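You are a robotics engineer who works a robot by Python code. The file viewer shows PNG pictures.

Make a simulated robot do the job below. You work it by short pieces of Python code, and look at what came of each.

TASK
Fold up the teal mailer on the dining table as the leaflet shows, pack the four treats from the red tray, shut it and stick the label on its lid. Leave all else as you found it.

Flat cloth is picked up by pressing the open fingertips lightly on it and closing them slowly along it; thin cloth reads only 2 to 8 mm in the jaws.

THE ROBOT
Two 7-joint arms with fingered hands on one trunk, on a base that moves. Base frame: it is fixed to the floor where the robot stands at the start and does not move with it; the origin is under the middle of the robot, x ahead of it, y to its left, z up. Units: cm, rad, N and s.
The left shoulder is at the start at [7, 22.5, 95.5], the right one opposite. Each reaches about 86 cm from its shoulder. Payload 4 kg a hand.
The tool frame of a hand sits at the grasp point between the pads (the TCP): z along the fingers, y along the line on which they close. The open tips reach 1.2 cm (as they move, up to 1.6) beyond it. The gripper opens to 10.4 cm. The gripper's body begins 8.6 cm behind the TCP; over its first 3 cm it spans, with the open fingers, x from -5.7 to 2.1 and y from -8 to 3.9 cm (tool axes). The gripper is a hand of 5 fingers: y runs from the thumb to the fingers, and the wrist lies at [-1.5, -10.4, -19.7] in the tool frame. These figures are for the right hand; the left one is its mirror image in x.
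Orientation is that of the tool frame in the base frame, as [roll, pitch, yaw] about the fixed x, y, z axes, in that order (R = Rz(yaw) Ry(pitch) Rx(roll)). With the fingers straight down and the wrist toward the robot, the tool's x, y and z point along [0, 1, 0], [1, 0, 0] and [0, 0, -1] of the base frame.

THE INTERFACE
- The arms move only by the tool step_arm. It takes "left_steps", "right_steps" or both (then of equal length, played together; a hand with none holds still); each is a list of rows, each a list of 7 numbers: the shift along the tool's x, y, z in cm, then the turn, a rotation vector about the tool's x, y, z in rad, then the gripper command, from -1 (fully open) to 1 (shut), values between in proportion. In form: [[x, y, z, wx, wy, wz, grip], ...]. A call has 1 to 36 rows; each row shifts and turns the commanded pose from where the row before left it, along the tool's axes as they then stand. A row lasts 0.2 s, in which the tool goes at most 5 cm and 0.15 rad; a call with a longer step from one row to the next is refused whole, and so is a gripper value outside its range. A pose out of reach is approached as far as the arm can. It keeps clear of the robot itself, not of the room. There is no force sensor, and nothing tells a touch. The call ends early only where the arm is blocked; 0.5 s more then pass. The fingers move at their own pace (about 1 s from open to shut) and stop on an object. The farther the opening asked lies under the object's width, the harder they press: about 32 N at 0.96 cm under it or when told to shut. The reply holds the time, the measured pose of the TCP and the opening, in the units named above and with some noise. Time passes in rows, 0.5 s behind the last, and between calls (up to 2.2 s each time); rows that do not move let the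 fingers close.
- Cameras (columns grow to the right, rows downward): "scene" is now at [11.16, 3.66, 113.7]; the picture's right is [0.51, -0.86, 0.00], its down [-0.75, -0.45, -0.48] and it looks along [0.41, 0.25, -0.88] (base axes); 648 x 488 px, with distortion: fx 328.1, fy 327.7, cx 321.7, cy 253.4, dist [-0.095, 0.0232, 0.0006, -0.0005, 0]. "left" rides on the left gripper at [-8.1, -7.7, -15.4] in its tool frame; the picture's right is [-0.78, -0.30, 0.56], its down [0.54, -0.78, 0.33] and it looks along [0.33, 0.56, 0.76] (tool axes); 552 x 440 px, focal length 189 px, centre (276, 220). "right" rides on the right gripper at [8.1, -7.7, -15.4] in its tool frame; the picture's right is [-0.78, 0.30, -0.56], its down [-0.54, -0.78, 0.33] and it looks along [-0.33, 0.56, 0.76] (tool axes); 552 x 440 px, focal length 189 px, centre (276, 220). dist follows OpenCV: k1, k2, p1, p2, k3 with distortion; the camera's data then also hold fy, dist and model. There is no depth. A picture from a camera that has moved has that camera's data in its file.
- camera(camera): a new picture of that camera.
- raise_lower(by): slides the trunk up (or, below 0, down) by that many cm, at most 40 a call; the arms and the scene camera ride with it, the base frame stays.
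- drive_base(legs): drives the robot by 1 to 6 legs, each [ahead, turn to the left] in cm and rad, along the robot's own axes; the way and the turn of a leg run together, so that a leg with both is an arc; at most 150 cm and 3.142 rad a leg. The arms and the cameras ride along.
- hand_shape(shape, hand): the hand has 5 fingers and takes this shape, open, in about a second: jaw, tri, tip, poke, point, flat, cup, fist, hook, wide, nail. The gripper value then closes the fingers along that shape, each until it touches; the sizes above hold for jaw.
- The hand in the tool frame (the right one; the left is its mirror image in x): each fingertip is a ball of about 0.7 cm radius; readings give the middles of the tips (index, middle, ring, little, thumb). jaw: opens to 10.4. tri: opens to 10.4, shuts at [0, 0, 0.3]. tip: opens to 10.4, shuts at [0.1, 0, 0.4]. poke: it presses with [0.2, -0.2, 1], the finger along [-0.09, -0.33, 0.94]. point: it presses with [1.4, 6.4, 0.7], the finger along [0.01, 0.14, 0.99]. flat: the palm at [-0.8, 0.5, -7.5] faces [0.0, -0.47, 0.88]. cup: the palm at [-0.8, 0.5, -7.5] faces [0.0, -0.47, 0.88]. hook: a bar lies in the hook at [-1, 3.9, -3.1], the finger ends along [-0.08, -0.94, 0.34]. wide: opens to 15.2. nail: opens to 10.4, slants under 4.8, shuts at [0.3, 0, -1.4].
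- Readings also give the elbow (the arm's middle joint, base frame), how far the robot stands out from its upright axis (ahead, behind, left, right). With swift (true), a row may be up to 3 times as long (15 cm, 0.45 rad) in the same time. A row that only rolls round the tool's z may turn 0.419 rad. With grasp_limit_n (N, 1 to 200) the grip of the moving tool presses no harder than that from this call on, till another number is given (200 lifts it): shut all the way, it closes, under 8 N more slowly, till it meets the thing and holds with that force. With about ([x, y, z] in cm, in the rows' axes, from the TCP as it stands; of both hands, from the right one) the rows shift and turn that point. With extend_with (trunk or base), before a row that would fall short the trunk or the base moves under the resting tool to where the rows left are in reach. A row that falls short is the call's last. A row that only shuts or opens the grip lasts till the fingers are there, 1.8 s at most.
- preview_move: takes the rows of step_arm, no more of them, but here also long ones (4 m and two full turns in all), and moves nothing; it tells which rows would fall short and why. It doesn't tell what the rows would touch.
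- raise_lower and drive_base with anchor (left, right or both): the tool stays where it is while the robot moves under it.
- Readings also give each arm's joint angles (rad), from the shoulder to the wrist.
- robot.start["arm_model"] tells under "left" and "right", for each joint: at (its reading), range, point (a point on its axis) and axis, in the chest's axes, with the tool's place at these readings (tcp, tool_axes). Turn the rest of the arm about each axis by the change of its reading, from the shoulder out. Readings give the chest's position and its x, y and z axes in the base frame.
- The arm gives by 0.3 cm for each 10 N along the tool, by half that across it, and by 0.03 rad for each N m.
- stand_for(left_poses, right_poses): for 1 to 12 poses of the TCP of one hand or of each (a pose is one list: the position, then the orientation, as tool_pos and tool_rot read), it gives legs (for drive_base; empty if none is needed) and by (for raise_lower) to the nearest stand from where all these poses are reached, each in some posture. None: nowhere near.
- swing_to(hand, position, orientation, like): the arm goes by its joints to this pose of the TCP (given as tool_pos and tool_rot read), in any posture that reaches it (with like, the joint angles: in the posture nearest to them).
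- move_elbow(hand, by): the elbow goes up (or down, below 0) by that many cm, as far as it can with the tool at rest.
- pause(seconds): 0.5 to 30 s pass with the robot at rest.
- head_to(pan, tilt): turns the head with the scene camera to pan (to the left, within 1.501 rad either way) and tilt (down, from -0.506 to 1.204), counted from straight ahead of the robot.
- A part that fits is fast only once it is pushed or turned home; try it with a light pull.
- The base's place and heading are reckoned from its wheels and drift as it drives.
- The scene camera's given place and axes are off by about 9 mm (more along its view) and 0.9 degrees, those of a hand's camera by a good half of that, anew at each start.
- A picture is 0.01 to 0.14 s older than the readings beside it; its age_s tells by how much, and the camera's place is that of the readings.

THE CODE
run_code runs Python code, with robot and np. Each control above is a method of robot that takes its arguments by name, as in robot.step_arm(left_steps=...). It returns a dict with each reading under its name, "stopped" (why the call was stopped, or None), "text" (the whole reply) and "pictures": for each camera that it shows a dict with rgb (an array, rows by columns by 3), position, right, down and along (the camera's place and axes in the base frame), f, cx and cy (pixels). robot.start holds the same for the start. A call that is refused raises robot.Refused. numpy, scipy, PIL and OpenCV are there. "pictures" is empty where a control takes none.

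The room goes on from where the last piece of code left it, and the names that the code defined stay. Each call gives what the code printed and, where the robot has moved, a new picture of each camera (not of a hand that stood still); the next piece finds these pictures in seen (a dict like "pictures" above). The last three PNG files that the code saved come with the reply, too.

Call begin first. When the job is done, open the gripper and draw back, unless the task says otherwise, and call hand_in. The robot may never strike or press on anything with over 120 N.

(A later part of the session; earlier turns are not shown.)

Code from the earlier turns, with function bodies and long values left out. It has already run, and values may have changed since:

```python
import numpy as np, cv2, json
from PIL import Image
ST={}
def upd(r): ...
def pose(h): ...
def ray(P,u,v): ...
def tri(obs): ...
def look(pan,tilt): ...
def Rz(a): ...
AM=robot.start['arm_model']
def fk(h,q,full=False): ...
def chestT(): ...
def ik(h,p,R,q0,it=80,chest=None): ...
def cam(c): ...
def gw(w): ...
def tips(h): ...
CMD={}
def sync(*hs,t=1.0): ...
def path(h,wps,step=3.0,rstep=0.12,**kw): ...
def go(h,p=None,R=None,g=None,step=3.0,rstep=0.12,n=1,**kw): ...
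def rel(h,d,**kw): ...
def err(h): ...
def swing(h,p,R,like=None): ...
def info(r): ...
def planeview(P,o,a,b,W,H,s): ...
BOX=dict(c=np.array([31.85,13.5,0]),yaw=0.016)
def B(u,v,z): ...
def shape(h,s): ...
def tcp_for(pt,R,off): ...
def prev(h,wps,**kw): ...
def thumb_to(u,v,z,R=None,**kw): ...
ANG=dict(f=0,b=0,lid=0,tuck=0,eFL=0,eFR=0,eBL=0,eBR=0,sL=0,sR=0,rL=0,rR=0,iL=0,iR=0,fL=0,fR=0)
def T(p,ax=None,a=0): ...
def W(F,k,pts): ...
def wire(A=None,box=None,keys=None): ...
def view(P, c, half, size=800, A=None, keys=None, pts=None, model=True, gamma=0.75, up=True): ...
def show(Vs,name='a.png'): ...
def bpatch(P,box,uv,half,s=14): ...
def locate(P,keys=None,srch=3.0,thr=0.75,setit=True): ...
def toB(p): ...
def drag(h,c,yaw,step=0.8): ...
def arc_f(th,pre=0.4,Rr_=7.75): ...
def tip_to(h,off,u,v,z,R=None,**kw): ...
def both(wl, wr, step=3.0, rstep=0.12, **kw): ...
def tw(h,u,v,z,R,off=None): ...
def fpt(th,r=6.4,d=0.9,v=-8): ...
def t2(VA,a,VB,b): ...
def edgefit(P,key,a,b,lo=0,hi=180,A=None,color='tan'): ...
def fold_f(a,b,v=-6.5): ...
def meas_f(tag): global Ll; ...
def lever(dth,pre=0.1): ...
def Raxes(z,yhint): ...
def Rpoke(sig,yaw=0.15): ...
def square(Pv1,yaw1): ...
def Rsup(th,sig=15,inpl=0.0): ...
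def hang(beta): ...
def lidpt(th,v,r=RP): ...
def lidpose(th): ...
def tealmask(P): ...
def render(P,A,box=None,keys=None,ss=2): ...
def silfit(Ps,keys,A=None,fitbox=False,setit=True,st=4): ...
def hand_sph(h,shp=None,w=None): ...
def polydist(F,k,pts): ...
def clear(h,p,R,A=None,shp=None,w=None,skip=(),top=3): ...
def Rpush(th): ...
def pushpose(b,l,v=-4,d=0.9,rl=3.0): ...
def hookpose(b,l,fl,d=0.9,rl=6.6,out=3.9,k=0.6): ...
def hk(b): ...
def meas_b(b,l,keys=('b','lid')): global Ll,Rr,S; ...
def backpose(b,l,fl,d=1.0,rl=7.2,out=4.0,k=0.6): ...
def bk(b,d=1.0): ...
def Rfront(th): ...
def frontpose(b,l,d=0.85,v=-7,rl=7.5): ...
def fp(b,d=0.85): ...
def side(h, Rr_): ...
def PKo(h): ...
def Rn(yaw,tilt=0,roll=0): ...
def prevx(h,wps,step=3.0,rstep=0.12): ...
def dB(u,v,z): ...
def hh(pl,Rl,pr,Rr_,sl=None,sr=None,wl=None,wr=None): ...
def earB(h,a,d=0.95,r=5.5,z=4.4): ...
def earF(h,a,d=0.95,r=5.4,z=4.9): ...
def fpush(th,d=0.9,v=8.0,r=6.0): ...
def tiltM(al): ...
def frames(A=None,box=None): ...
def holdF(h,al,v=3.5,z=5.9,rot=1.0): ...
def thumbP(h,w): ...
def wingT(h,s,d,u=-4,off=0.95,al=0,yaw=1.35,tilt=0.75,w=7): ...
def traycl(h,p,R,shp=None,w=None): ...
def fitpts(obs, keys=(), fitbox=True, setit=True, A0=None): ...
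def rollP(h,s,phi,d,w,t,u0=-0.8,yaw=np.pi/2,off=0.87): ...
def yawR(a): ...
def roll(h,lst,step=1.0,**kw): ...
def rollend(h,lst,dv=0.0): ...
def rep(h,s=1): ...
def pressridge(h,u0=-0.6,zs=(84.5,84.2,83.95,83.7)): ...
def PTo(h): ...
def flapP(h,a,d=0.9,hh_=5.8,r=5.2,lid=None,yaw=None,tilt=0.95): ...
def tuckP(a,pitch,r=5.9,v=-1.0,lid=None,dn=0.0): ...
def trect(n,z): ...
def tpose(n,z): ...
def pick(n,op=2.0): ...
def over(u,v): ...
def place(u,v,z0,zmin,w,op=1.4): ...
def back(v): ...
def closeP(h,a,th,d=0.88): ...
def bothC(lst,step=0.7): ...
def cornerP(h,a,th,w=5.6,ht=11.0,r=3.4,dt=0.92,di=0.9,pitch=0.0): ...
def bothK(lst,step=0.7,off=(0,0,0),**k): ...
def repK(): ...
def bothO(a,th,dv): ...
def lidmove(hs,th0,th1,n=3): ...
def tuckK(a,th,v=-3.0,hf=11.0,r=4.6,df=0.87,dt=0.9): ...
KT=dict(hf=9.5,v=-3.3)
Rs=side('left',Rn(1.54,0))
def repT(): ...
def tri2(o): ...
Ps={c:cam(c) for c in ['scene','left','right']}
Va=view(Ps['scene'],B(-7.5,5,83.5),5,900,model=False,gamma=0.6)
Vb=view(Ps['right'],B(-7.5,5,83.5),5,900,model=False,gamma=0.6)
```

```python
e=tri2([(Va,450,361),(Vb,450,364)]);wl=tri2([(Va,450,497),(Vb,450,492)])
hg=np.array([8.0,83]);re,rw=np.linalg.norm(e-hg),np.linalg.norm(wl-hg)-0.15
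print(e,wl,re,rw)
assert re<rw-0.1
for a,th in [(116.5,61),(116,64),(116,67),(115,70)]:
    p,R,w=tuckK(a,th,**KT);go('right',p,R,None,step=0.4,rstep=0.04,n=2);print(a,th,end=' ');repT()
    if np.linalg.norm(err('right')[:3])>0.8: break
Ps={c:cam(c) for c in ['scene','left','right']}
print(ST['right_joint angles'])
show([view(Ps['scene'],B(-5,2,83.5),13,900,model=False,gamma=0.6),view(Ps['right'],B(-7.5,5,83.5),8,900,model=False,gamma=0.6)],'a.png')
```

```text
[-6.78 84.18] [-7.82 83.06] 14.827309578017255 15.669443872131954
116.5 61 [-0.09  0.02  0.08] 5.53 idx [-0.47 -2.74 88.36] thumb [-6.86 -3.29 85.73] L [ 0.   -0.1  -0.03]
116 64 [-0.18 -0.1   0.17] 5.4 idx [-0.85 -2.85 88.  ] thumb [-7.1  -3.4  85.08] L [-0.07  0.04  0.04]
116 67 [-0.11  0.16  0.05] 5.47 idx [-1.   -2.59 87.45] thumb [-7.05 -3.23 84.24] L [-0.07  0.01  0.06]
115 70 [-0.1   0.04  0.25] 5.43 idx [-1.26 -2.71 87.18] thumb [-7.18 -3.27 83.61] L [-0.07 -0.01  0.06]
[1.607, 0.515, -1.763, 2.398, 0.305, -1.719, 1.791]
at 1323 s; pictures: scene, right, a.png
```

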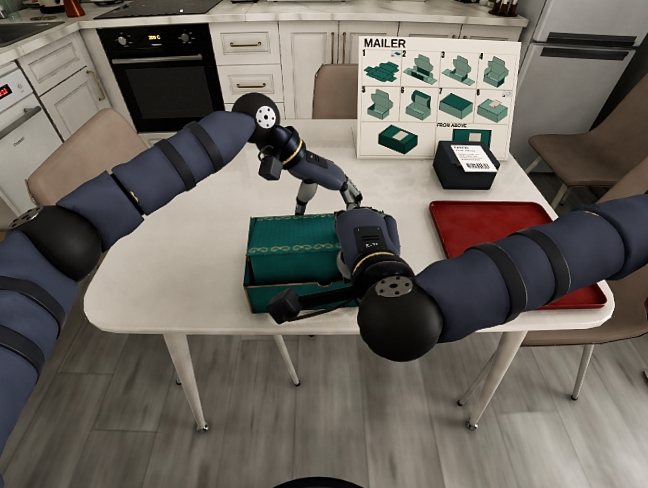

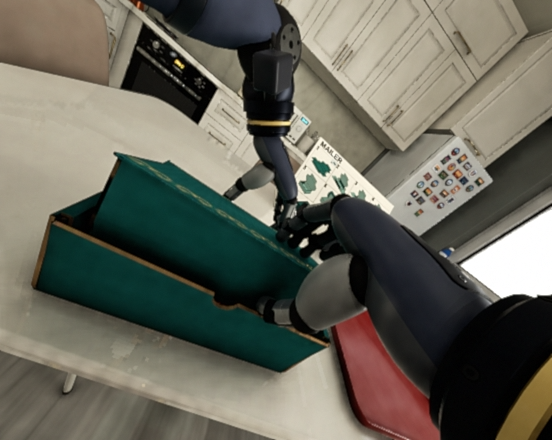

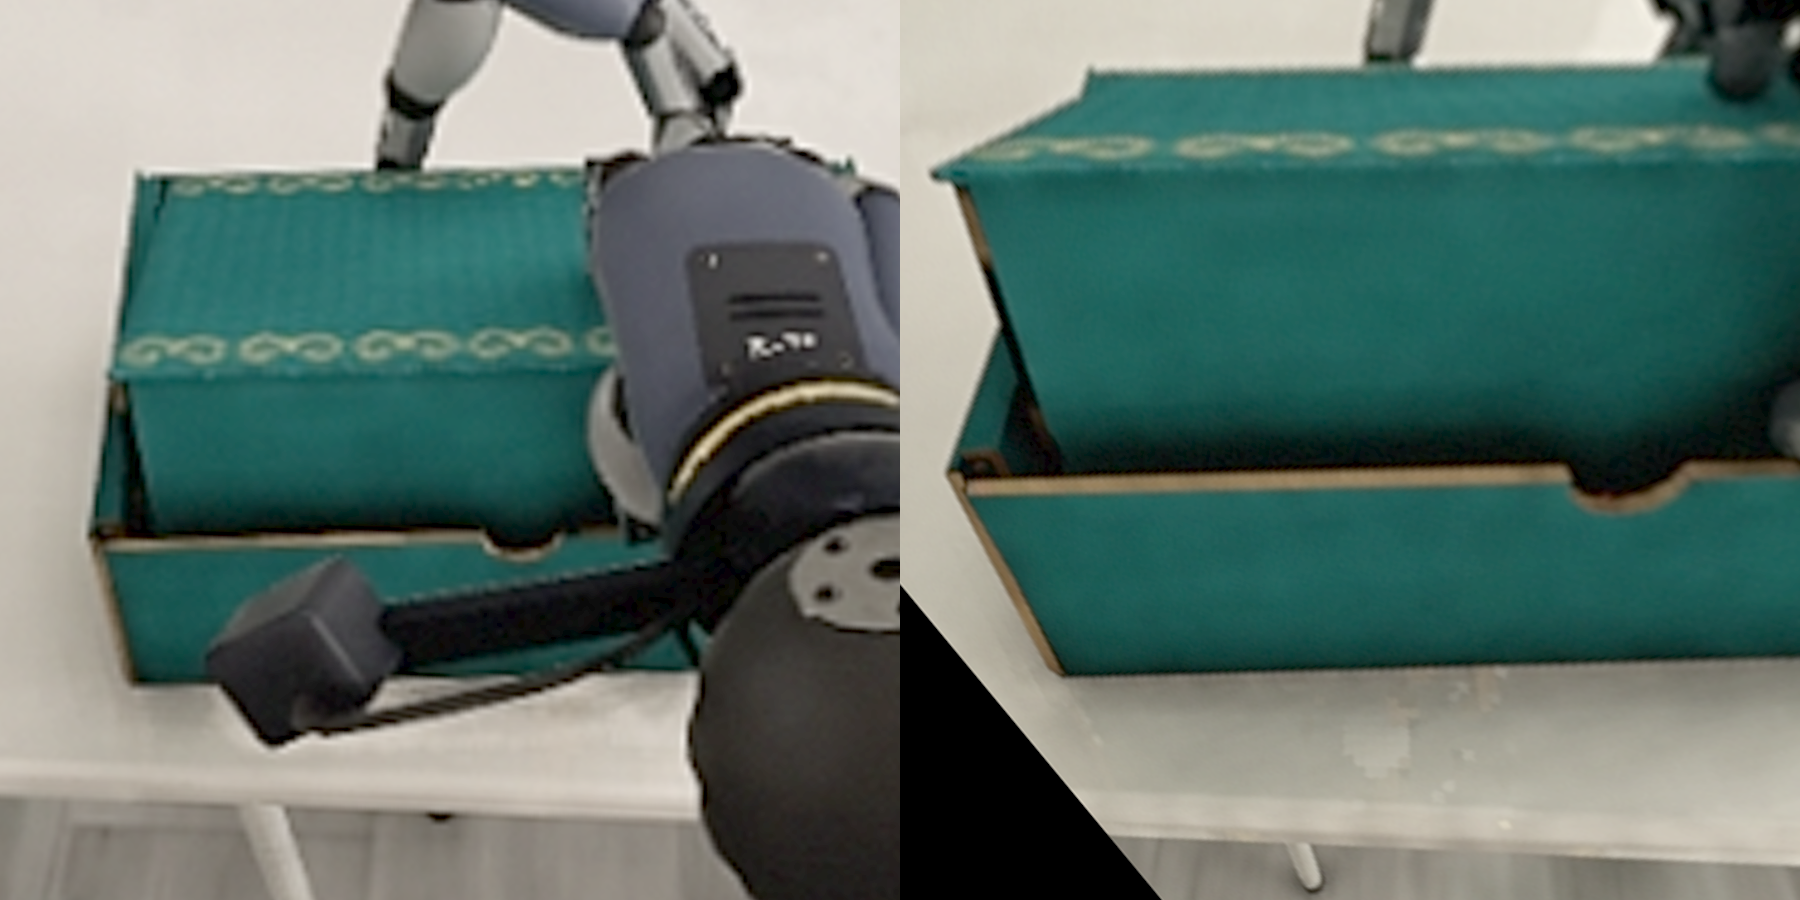

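```python
def lidF(th,pitch,w,hf=9.5,v=-3.3,df=0.87):
    pf=W(frames({'lid':th}),'lid',[(hf,v,-df)])[0];R=side('right',Rn(0,-np.radians(pitch)))
    return pf-R@np.array([0,w/2+0.7,0.33]),R,gw(w)
R=CMD['right'][1];pit=np.degrees(np.arcsin(R[2,1]));print(pit)
for th,pt,w in [(70,pit-6,6.2),(70.5,pit-13,7.2),(71,12,8.6),(75,8,8.6),(79,5,8.6),(83,2,8.6),(87,0,8.6),(90,0,8.6)]:
    p,R,g=lidF(th,pt,w);go('right',p,R,g,step=0.4,rstep=0.04,n=2);print(th,end=' ');repT()
    if np.linalg.norm(err('right')[:3])>0.9: break
ANG.update(lid=th-2,tuck=90)
Ps={c:cam(c) for c in ['scene','left','right']}
show([view(Ps['scene'],B(-3,0,82),15,900,model=False,gamma=0.6),view(Ps['right'],B(-4,6,83),10,900,model=False,gamma=0.6)],'a.png')
```

```text
31.10799956171549
70 [-0.04  0.13  0.03] 6.38 idx [-0.88 -2.58 87.09] thumb [-8.02 -3.14 83.79] L [ 0.09 -0.04 -0.03]
70.5 [-0.03  0.03 -0.03] 7.31 idx [-0.99 -2.63 86.89] thumb [-9.29 -3.24 84.26] L [ 0.08 -0.01 -0.04]
71 [-0.07  0.03  0.15] 8.72 idx [-0.86 -2.66 87.  ] thumb [-10.93  -3.2   84.95] L [ 0.1  -0.03 -0.04]
75 [0.02 0.05 0.19] 8.79 idx [-1.15 -2.66 86.39] thumb [-11.21  -3.19  85.04] L [ 0.06 -0.03 -0.02]
79 [0.01 0.07 0.12] 8.69 idx [-1.37 -2.64 85.68] thumb [-11.49  -3.17  84.87] L [ 0.08 -0.02 -0.03]
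83 [0.04 0.07 0.  ] 8.66 idx [-1.51 -2.65 84.91] thumb [-11.65  -3.18  84.63] L [ 0.08 -0.01 -0.03]
87 [0.05 0.01 0.02] 8.68 idx [-1.63 -2.7  84.27] thumb [-11.78  -3.24  84.35] L [ 0.08 -0.03 -0.03]
90 [-0.13  0.05  0.12] 8.67 idx [-1.86 -2.64 83.85] thumb [-12.01  -3.19  83.97] L [ 0.07 -0.04 -0.02]
at 1331 s; pictures: scene, right, a.png
```

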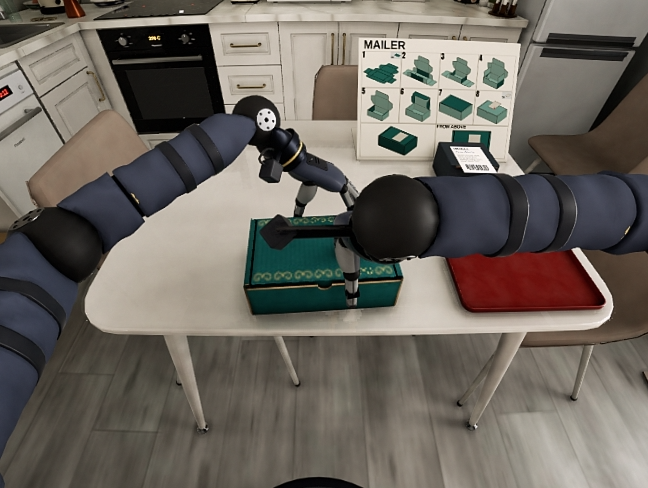

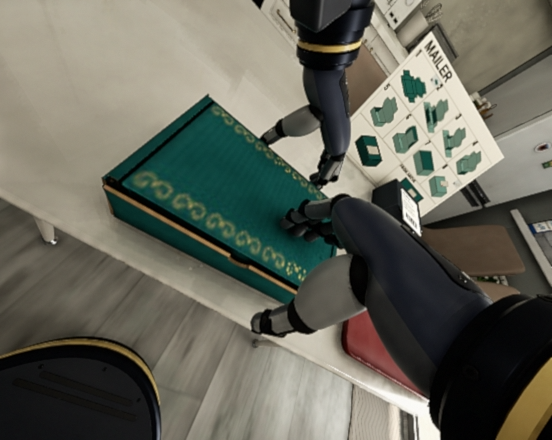

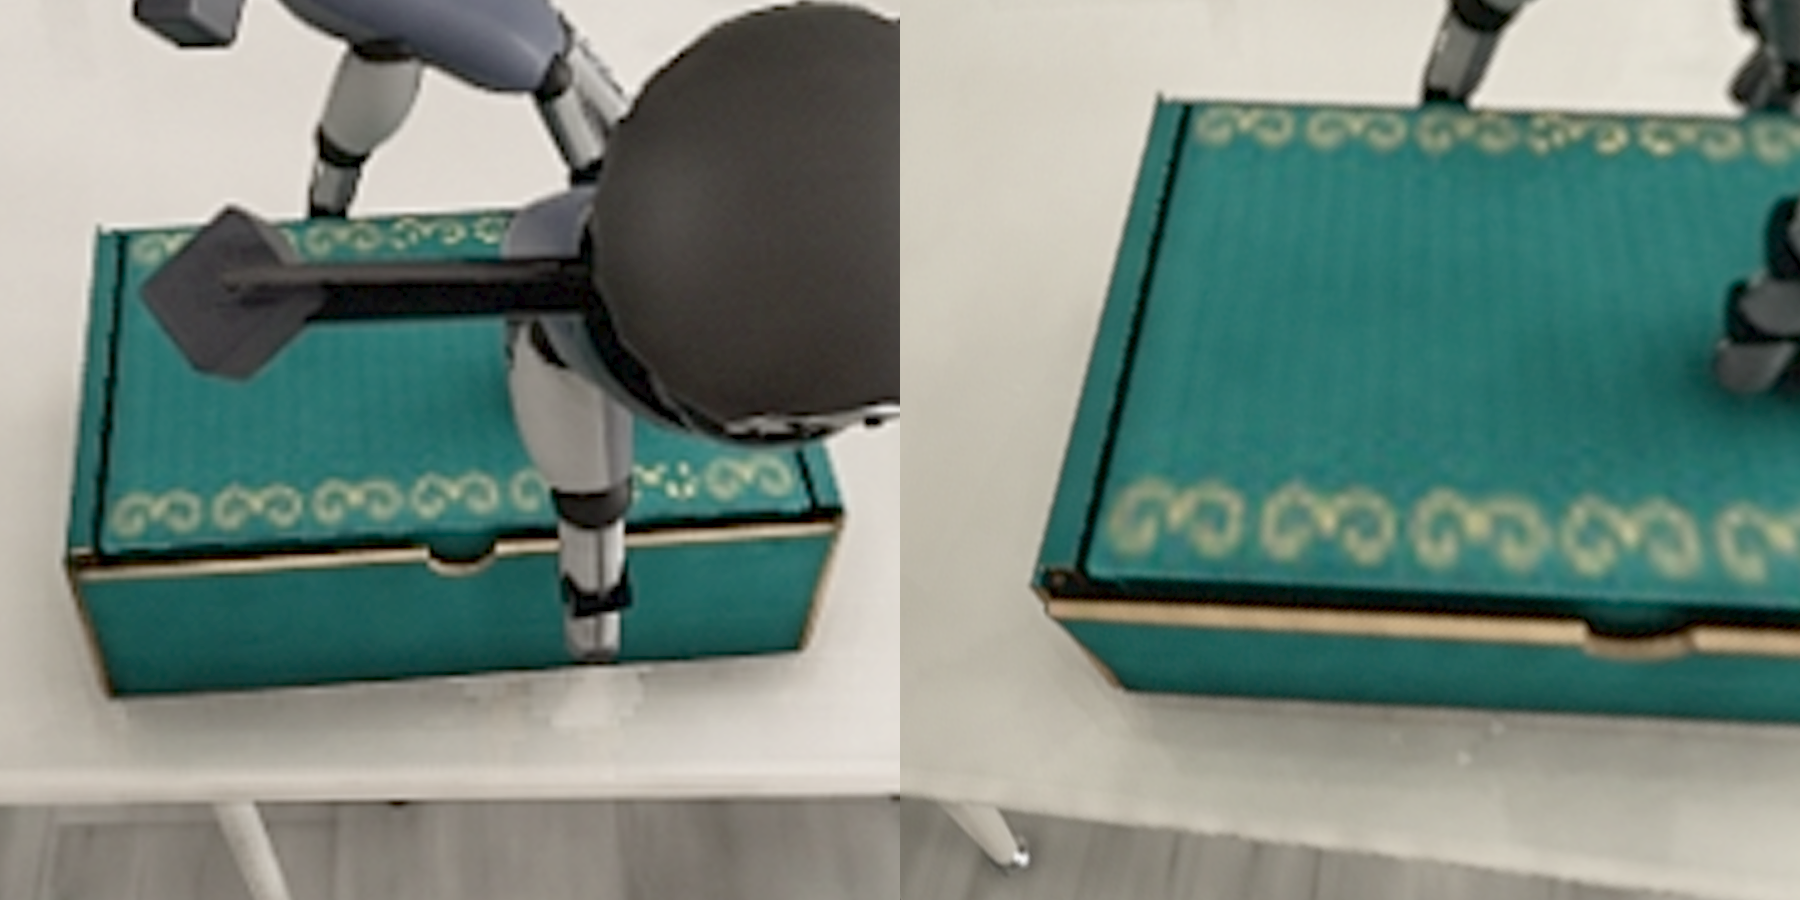

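```python
for th in [91.5,93,94.5]:
    p,R,g=lidF(th,0,8.6);go('right',p,R,g,step=0.4,n=2);print(th,end=' ');repT()
    if err('right')[2]>0.45: break
upd(robot.pause(seconds=6))
for th in [91,88,84]:
    p,R,g=lidF(th,0,8.6);go('right',p,R,g,step=0.3,n=2);print(th,end=' ');repT()
go('right',CMD['right'][0]+np.array([0,0,7]),None,step=2)
go('right',B(-4,-24,90),side('right',Rn(1.2,-0.6)))
go('left',CMD['left'][0]+dB(2,0,0),None,step=1)
go('left',CMD['left'][0]+dB(0,0,11),None,step=2.5)
go('left',B(-3,24,88),side('left',Rn(1.3,-0.7)))
ANG.update(lid=89,tuck=90,fL=89,fR=89)
Ps={c:cam(c) for c in ['scene','left','right']}
show([view(Ps['scene'],B(0,0,80),16,1000,model=False,gamma=0.6)],'a.png');show([view(Ps['left'],B(-1,8,81),11,900,model=False,gamma=0.6),view(Ps['right'],B(-1,-8,81),11,900,model=False,gamma=0.6)],'b.png')
```

```text
91.5 [-0.02  0.01  0.05] 8.7 idx [-1.78 -2.68 83.54] thumb [-11.93  -3.24  83.64] L [ 0.06 -0.03 -0.02]
93 [-0.09 -0.02  0.2 ] 8.68 idx [-1.86 -2.7  83.44] thumb [-12.01  -3.26  83.54] L [ 0.06 -0.03 -0.01]
94.5 [-0.08 -0.02  0.28] 8.67 idx [-1.85 -2.72 83.32] thumb [-12.01  -3.25  83.33] L [ 0.04 -0.03  0.01]
91 [ 0.03 -0.02  0.09] 8.75 idx [-1.72 -2.71 83.64] thumb [-11.87  -3.28  83.78] L [ 0.08  0.02 -0.09]
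88 [-0.03 -0.05 -0.14] 8.76 idx [-1.74 -2.74 83.91] thumb [-11.88  -3.31  84.05] L [ 0.1  -0.01 -0.16]
84 [0.03 0.02 0.03] 8.76 idx [-1.57 -2.69 84.74] thumb [-11.72  -3.22  84.88] L [ 0.15  0.15 -0.03]
at 1350 s; pictures: scene, right, left, a.png, b.png
```

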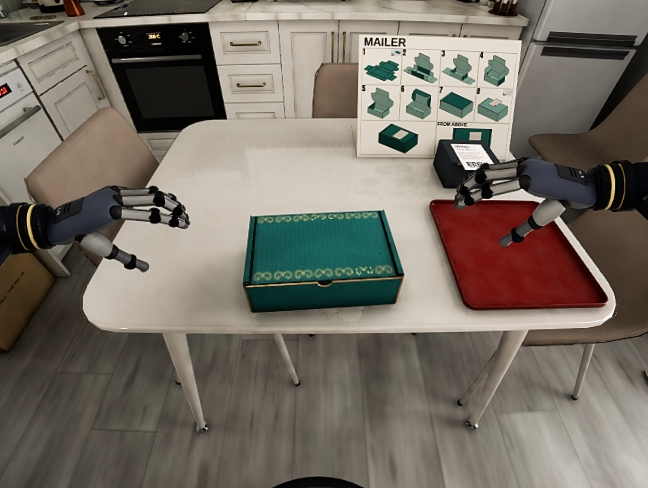

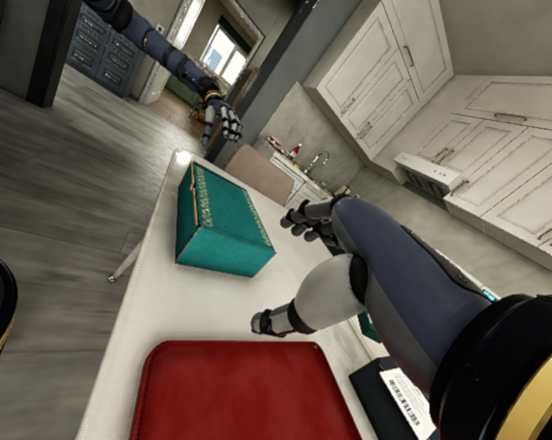

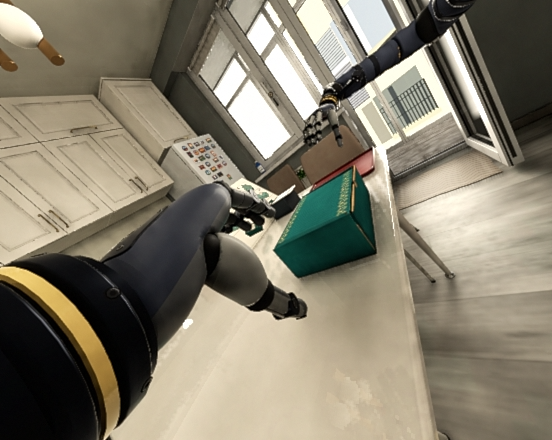

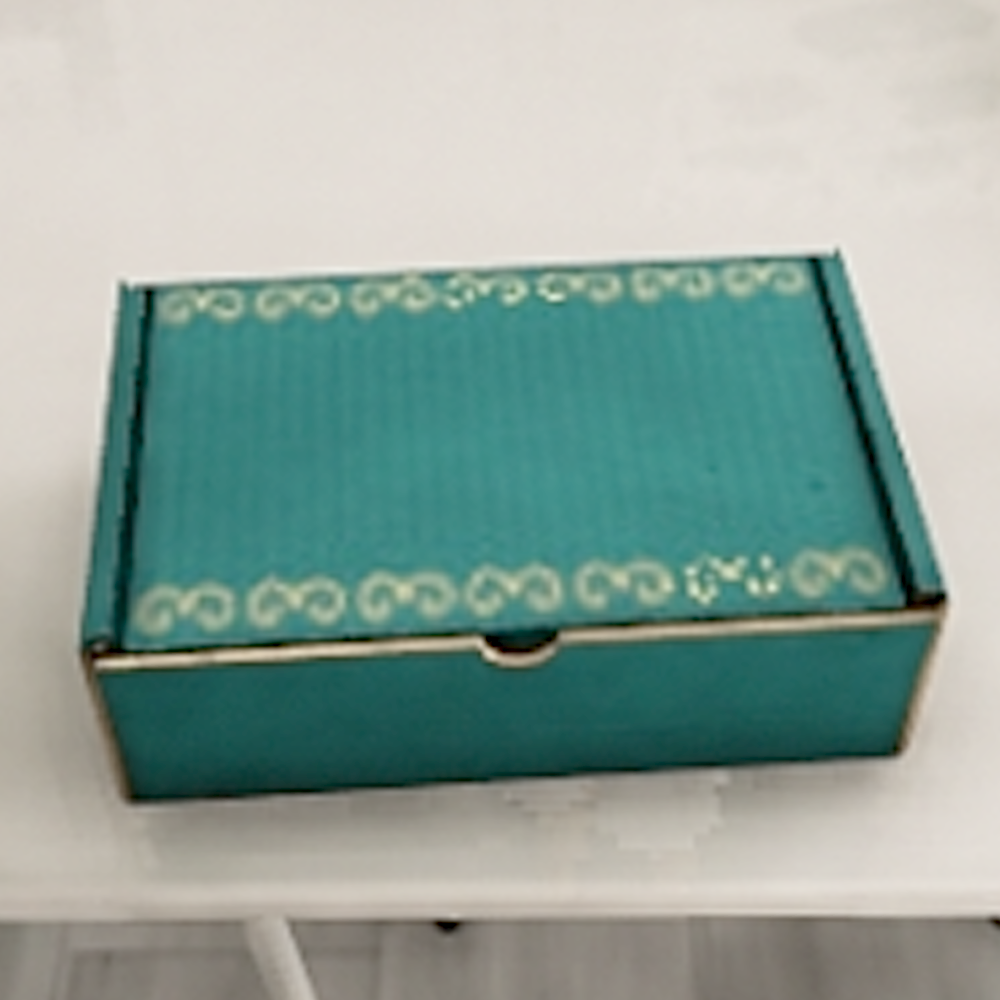

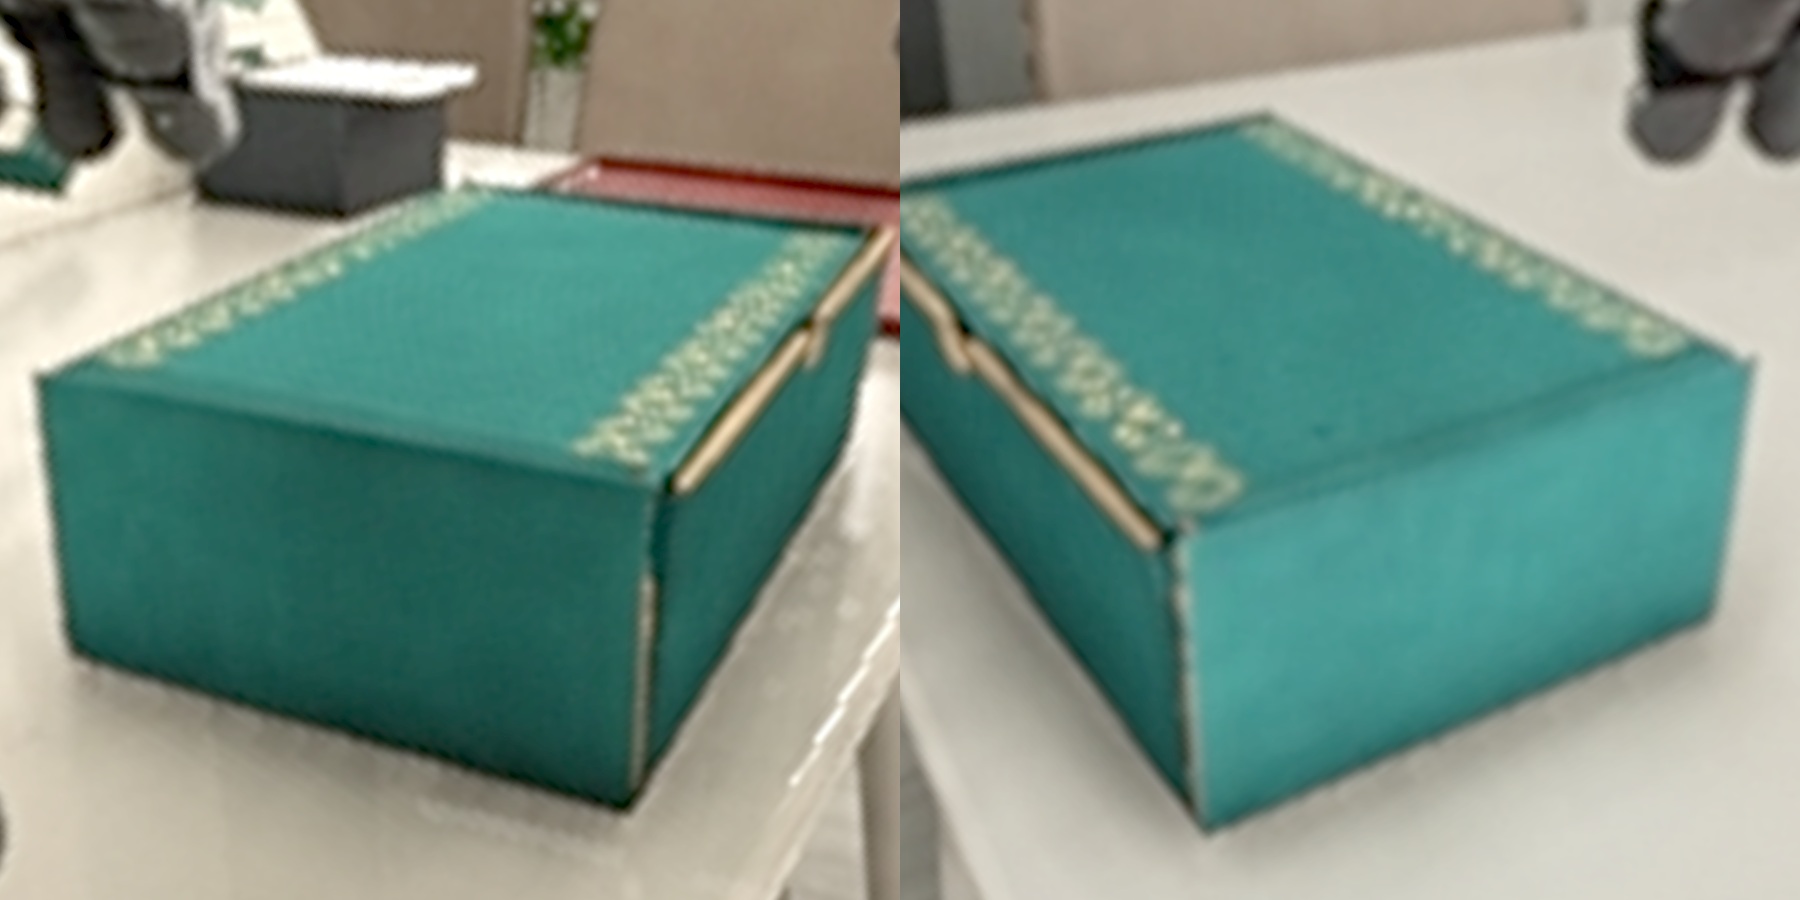

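```python
go('left',np.array([8,34,92]),side('left',Rn(0.9,-0.4)))
go('right',np.array([22,-26,94]),Rn(0.3,-0.5))
upd(robot.drive_base(legs=[[8,0]]));sync('left','right')
p=np.array([50,-36,97]);R=Rn(0.0,-0.45)
print(np.round(ik('right',p,R,ST['right_joint angles'])[0],2))
go('right',np.array([42,-36,99]),R);go('right',p,R)
P=cam('right');print(P['position'])
look(-0.45,0.55);S=cam('scene')
show([view(P,[69,-32,86],14,1000,model=False),],'a.png');show([view(S,[68,-28,86],22,1000,model=False)],'b.png')
```

```text
[ 1.34  1.04 -0.93  1.48  1.01 -0.97  0.41]
[ 37.16 -27.39 107.77]
at 1361 s; pictures: scene, right, left, a.png, b.png
```

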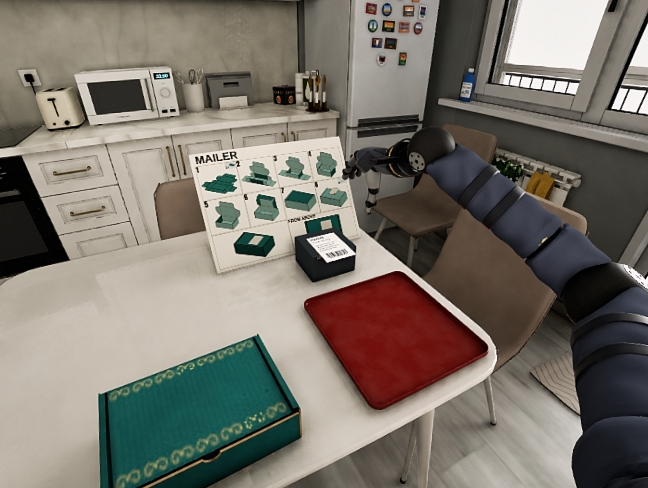

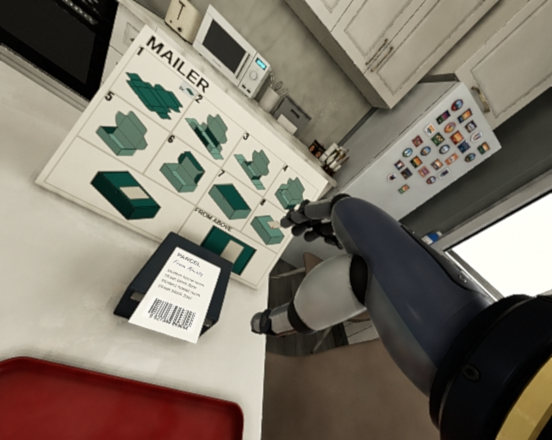

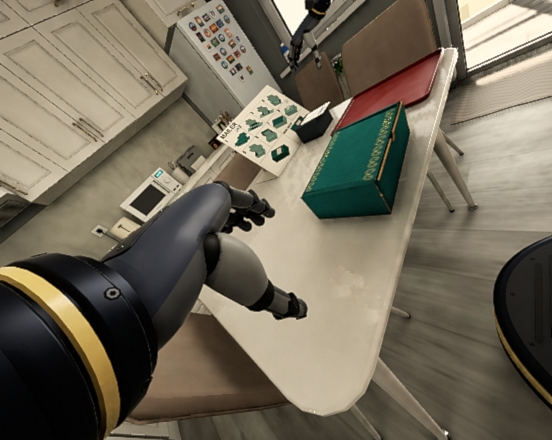

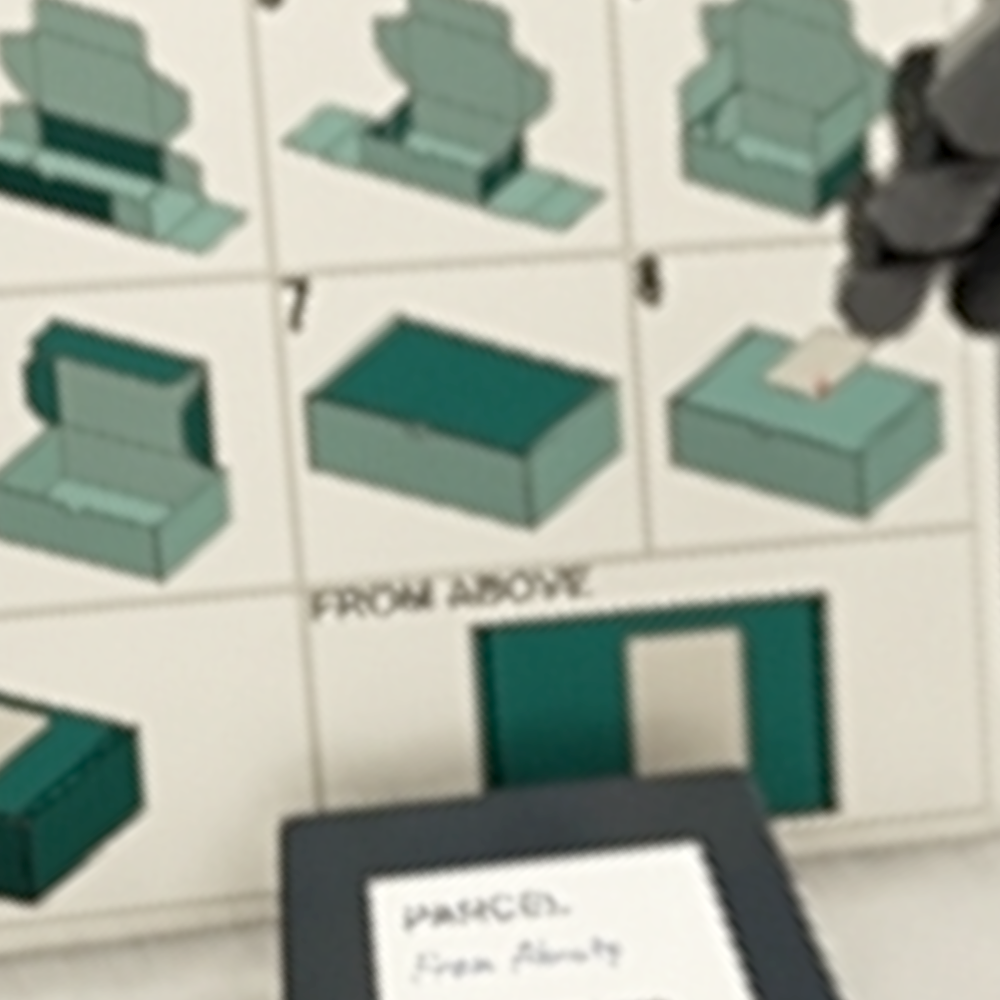

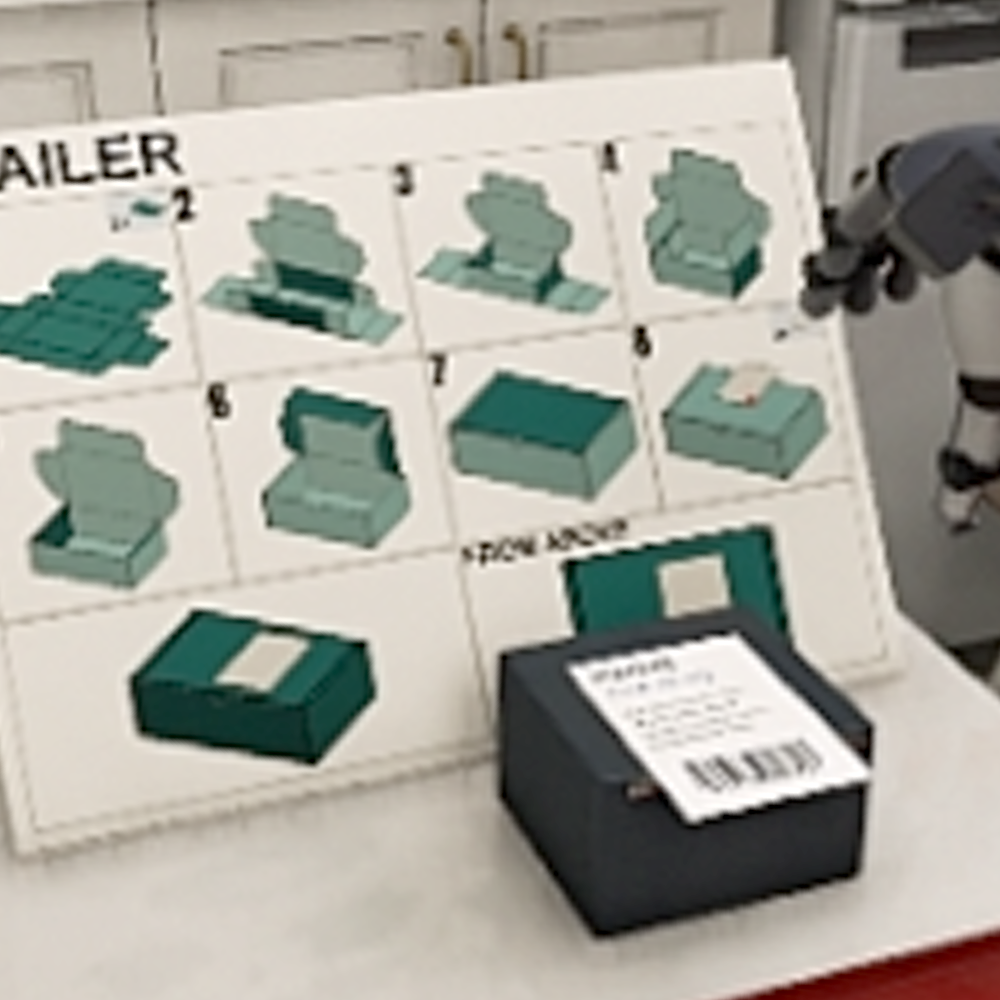

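```python
V=view(P,[69,-32,86],14,1000,model=False)
H=cv2.getPerspectiveTransform(np.float32([(301,587),(972,524),(986,805),(331,885)]),np.float32([(0,0),(1000,0),(1000,450),(0,450)]))
im=cv2.warpPerspective(V['rgb'],H,(1000,450))
for row in [150,200,250]:
    r=im[row-8:row+8,:,0].mean(0);th=110;x=np.where(np.diff((r>th).astype(int))!=0)[0];x=x[(x>150)&(x<900)]
    if len(x)==4: sc=24.6/(x[3]-x[0]);print(row,x,'label width',round((x[2]-x[1])*sc,2),'offset right',round(((x[1]+x[2])-(x[0]+x[3]))/2*sc,2))
    else: print(row,x)
c=im[:,560:580,0].mean(1);print(np.where(np.diff((c>110).astype(int))!=0)[0]);c=im[:,735:745,0].mean(1);print(np.where(np.diff((c>110).astype(int))!=0)[0])
Va=view(P,[53,-31.5,82],9,900,model=False);Vb=view(S,[53,-31.5,82],9,900,model=False)
show([Va,Vb],'a.png');Image.fromarray(im).save('b.png')
```

```text
150 [235 456 631 761] label width 8.18 offset right 2.13
200 [234 457 630 761] label width 8.08 offset right 2.15
250 [232 458 630 760] label width 8.01 offset right 2.24
[ 84 122 339]
[ 86 429]
at 1361 s; pictures: a.png, b.png
```

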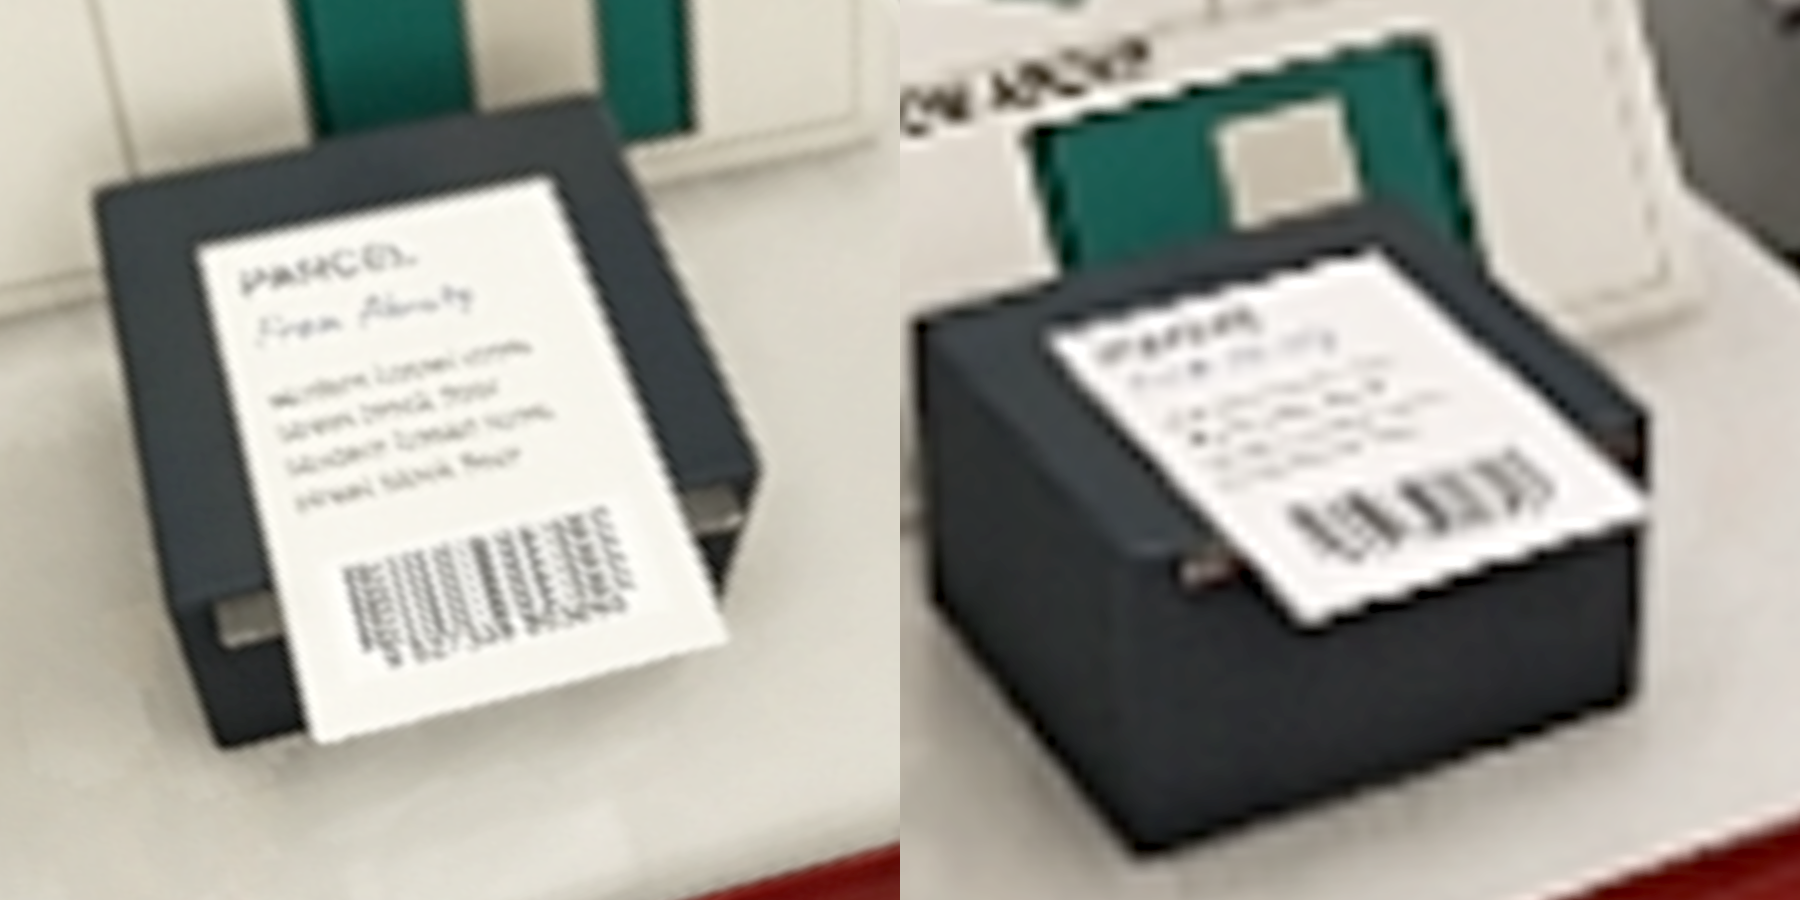

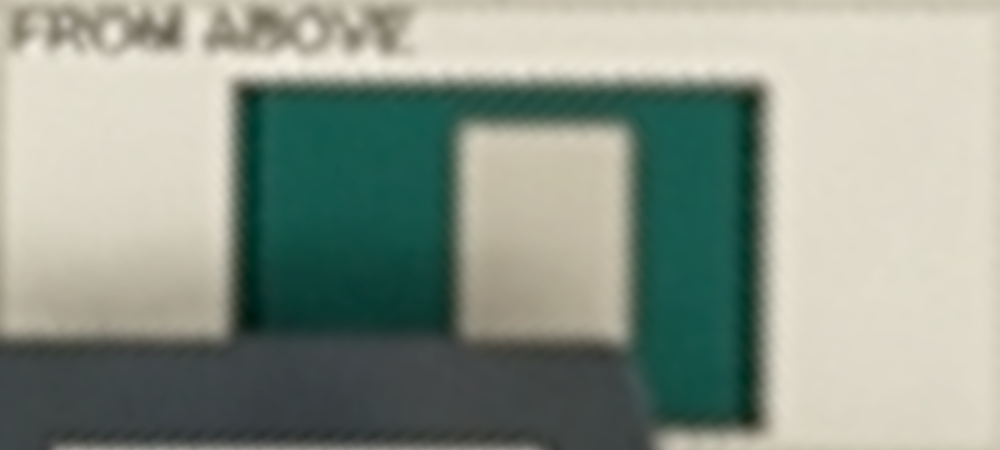

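```python
pa=[(312,744),(730,639),(549,177),(197,246),(222,640)]
pb=[(402,628),(748,508),(473,247),(145,327),(283,583)]
for a,b in zip(pa,pb):
    print(tri([(Va,*a),(Vb,*b)]))
```

```text
(array([ 47.46, -27.58,  82.32]), array([0.02, 0.02]))
(array([ 47.44, -35.17,  82.71]), array([0.1, 0.1]))
(array([ 58.89, -35.21,  82.76]), array([0.07, 0.07]))
(array([ 58.7 , -27.45,  82.97]), array([0.04, 0.04]))
(array([ 49.93, -26.36,  82.22]), array([0.02, 0.02]))
at 1361 s; pictures: none, as the robot has not moved
```

```python
show([Va,Vb],'a.png')
Ps=cam('scene');Pr=cam('right')
print(Pr['position'],Pr['along'],pose('right')[0],ST['right_joint angles'])
Image.fromarray(np.hstack([cv2.resize(Ps['rgb'],(930,700)),cv2.resize(Pr['rgb'],(870,700))])).save('b.png')
```

```text
[ 37.19 -27.29 107.72] [ 0.83 -0.34 -0.44] [ 50.15 -36.16  97.02] [1.353, 1.042, -0.949, 1.471, 1.023, -0.955, 0.401]
at 1361 s; pictures: a.png, b.png
```

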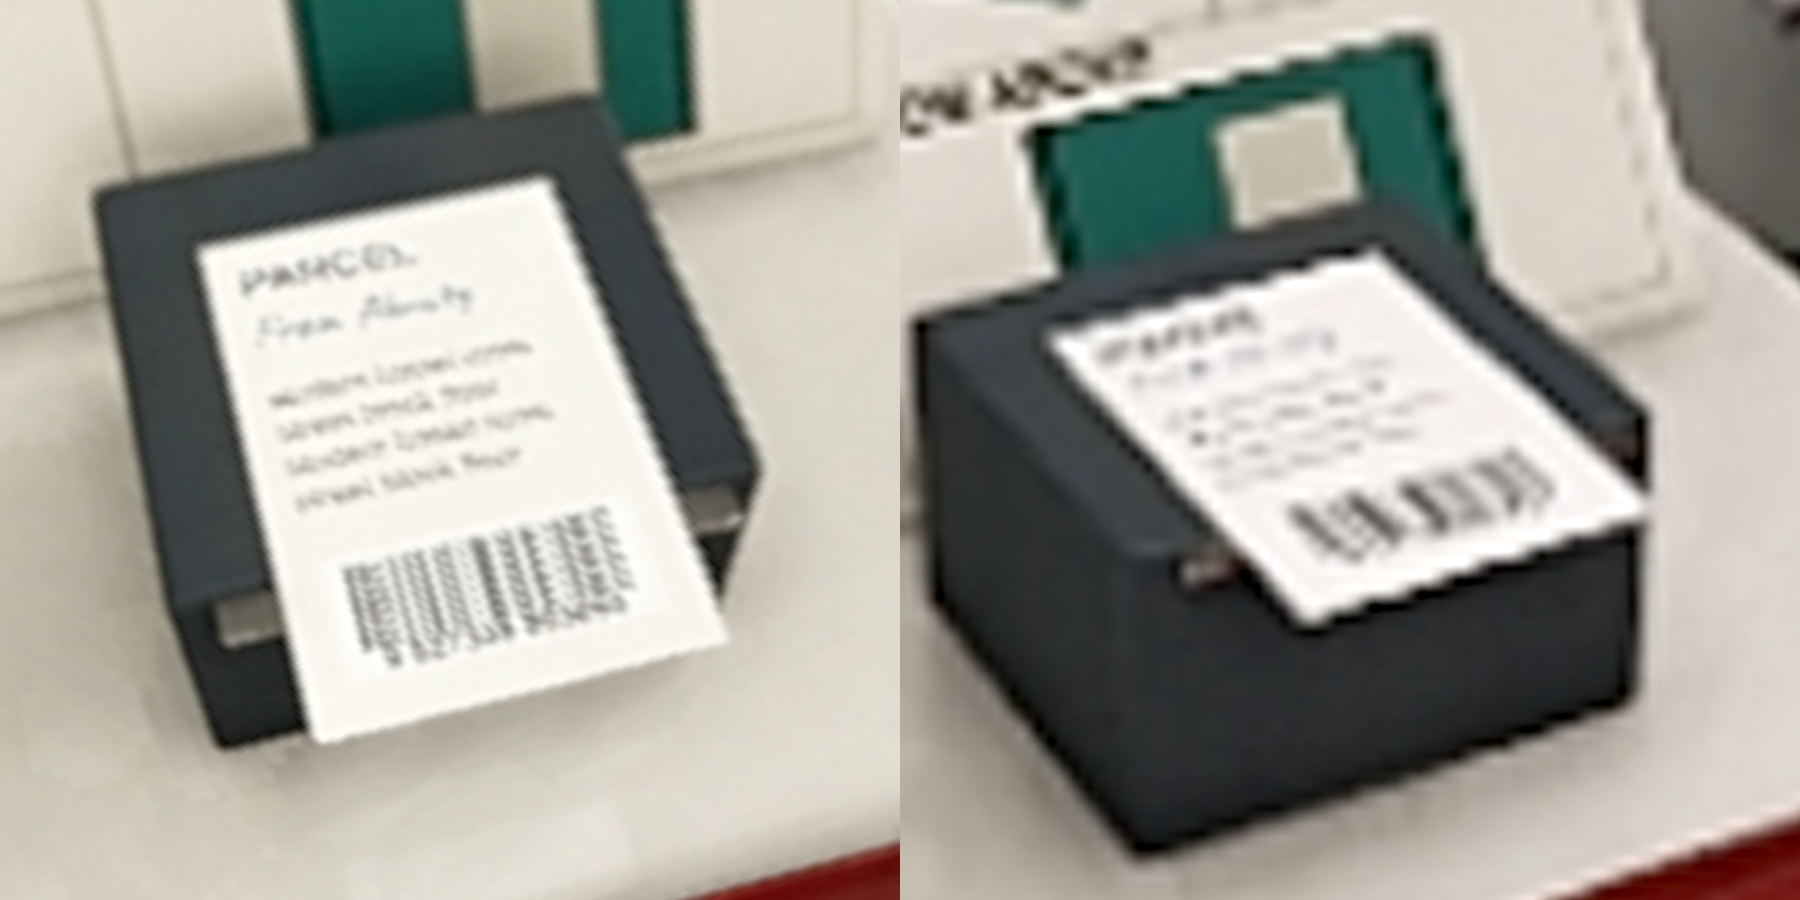

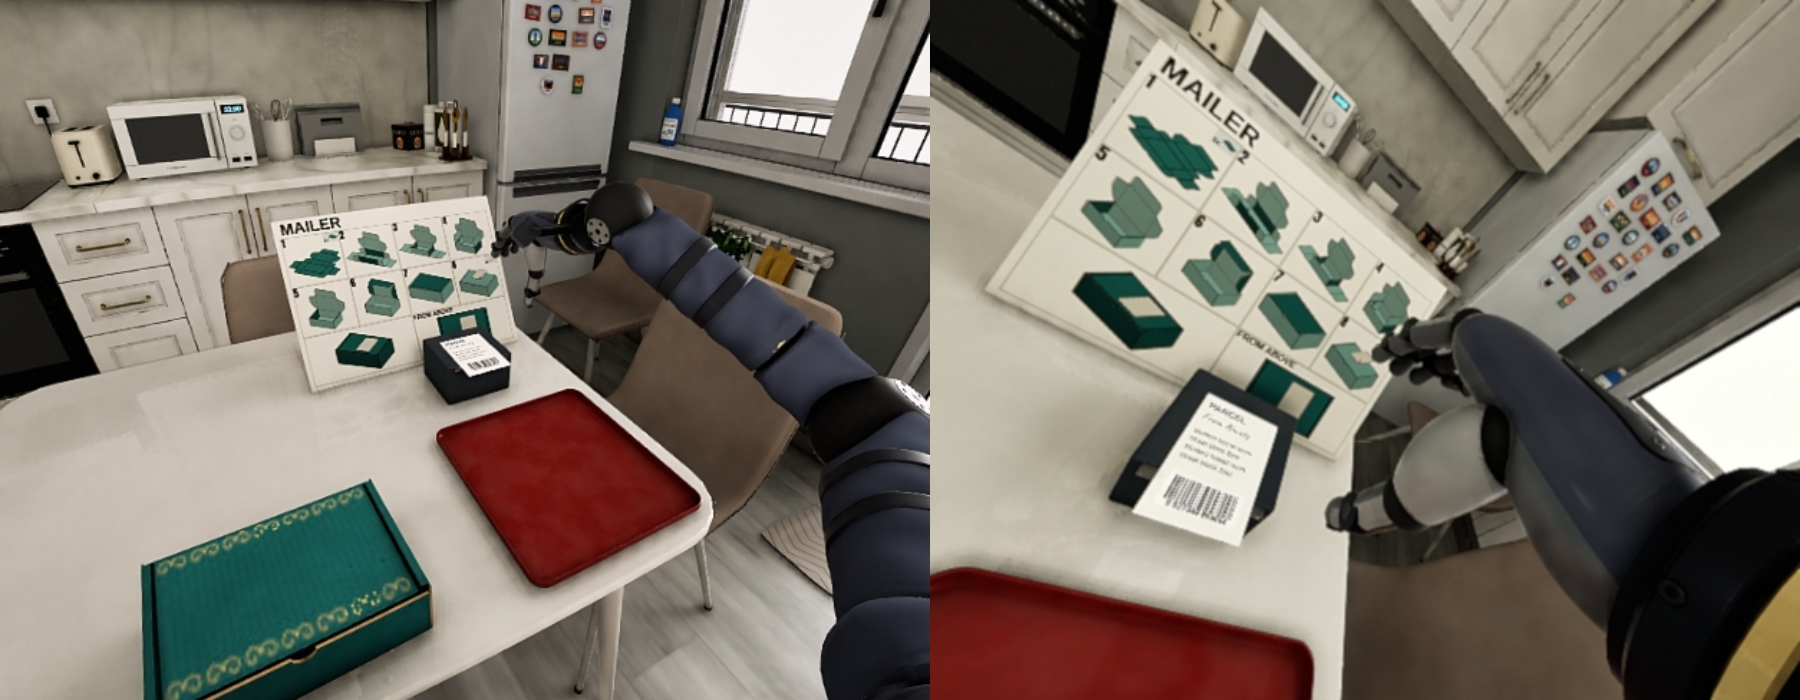

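```python
q=ST['right_joint angles']
print(AM['right']['range'])
for p,th in [((43,-31.4,90),0.9),((44,-31.4,83.2),1.02),((48.8,-31.4,82.6),1.02),((48,-31.4,90),1.02)]:
    q,e=ik('right',p,Rn(0,-th),q)
    c,C=chestT();pp,RR,pts,axs=fk('right',q,True)
    print(p,np.round(q,2),round(e,4),np.round((C@pts.T).T+c,1)[[3,5]])
```

```text
[[-1.15192, 2.96706], [-0.40143, 2.56563], [-2.56563, 2.56563], [0.03491, 2.51327], [-2.86234, 2.86234], [-2.00713, 2.00713], [-3.00197, 3.00197]]
(43, -31.4, 90) [ 0.67  1.28 -0.75  2.01 -0.12 -0.62  1.46] 0.0 [[ -5.3 -49.3  93.1]
 [ 21.1 -32.9  94.1]]
(44, -31.4, 83.2) [ 0.39  1.11 -0.62  1.88 -0.71 -0.56  1.81] 0.0 [[ -5.7 -47.2  86.8]
 [ 21.7 -32.9  84.6]]
(48.8, -31.4, 82.6) [ 0.52  0.98 -0.66  1.69 -0.7  -0.46  1.74] 0.0 [[ -2.1 -44.9  84.7]
 [ 26.5 -32.9  84. ]]
(48, -31.4, 90) [ 0.7   1.11 -0.76  1.82 -0.38 -0.54  1.57] 0.0 [[ -1.8 -47.2  89.6]
 [ 25.7 -32.9  91.4]]
at 1361 s; pictures: none, as the robot has not moved
```

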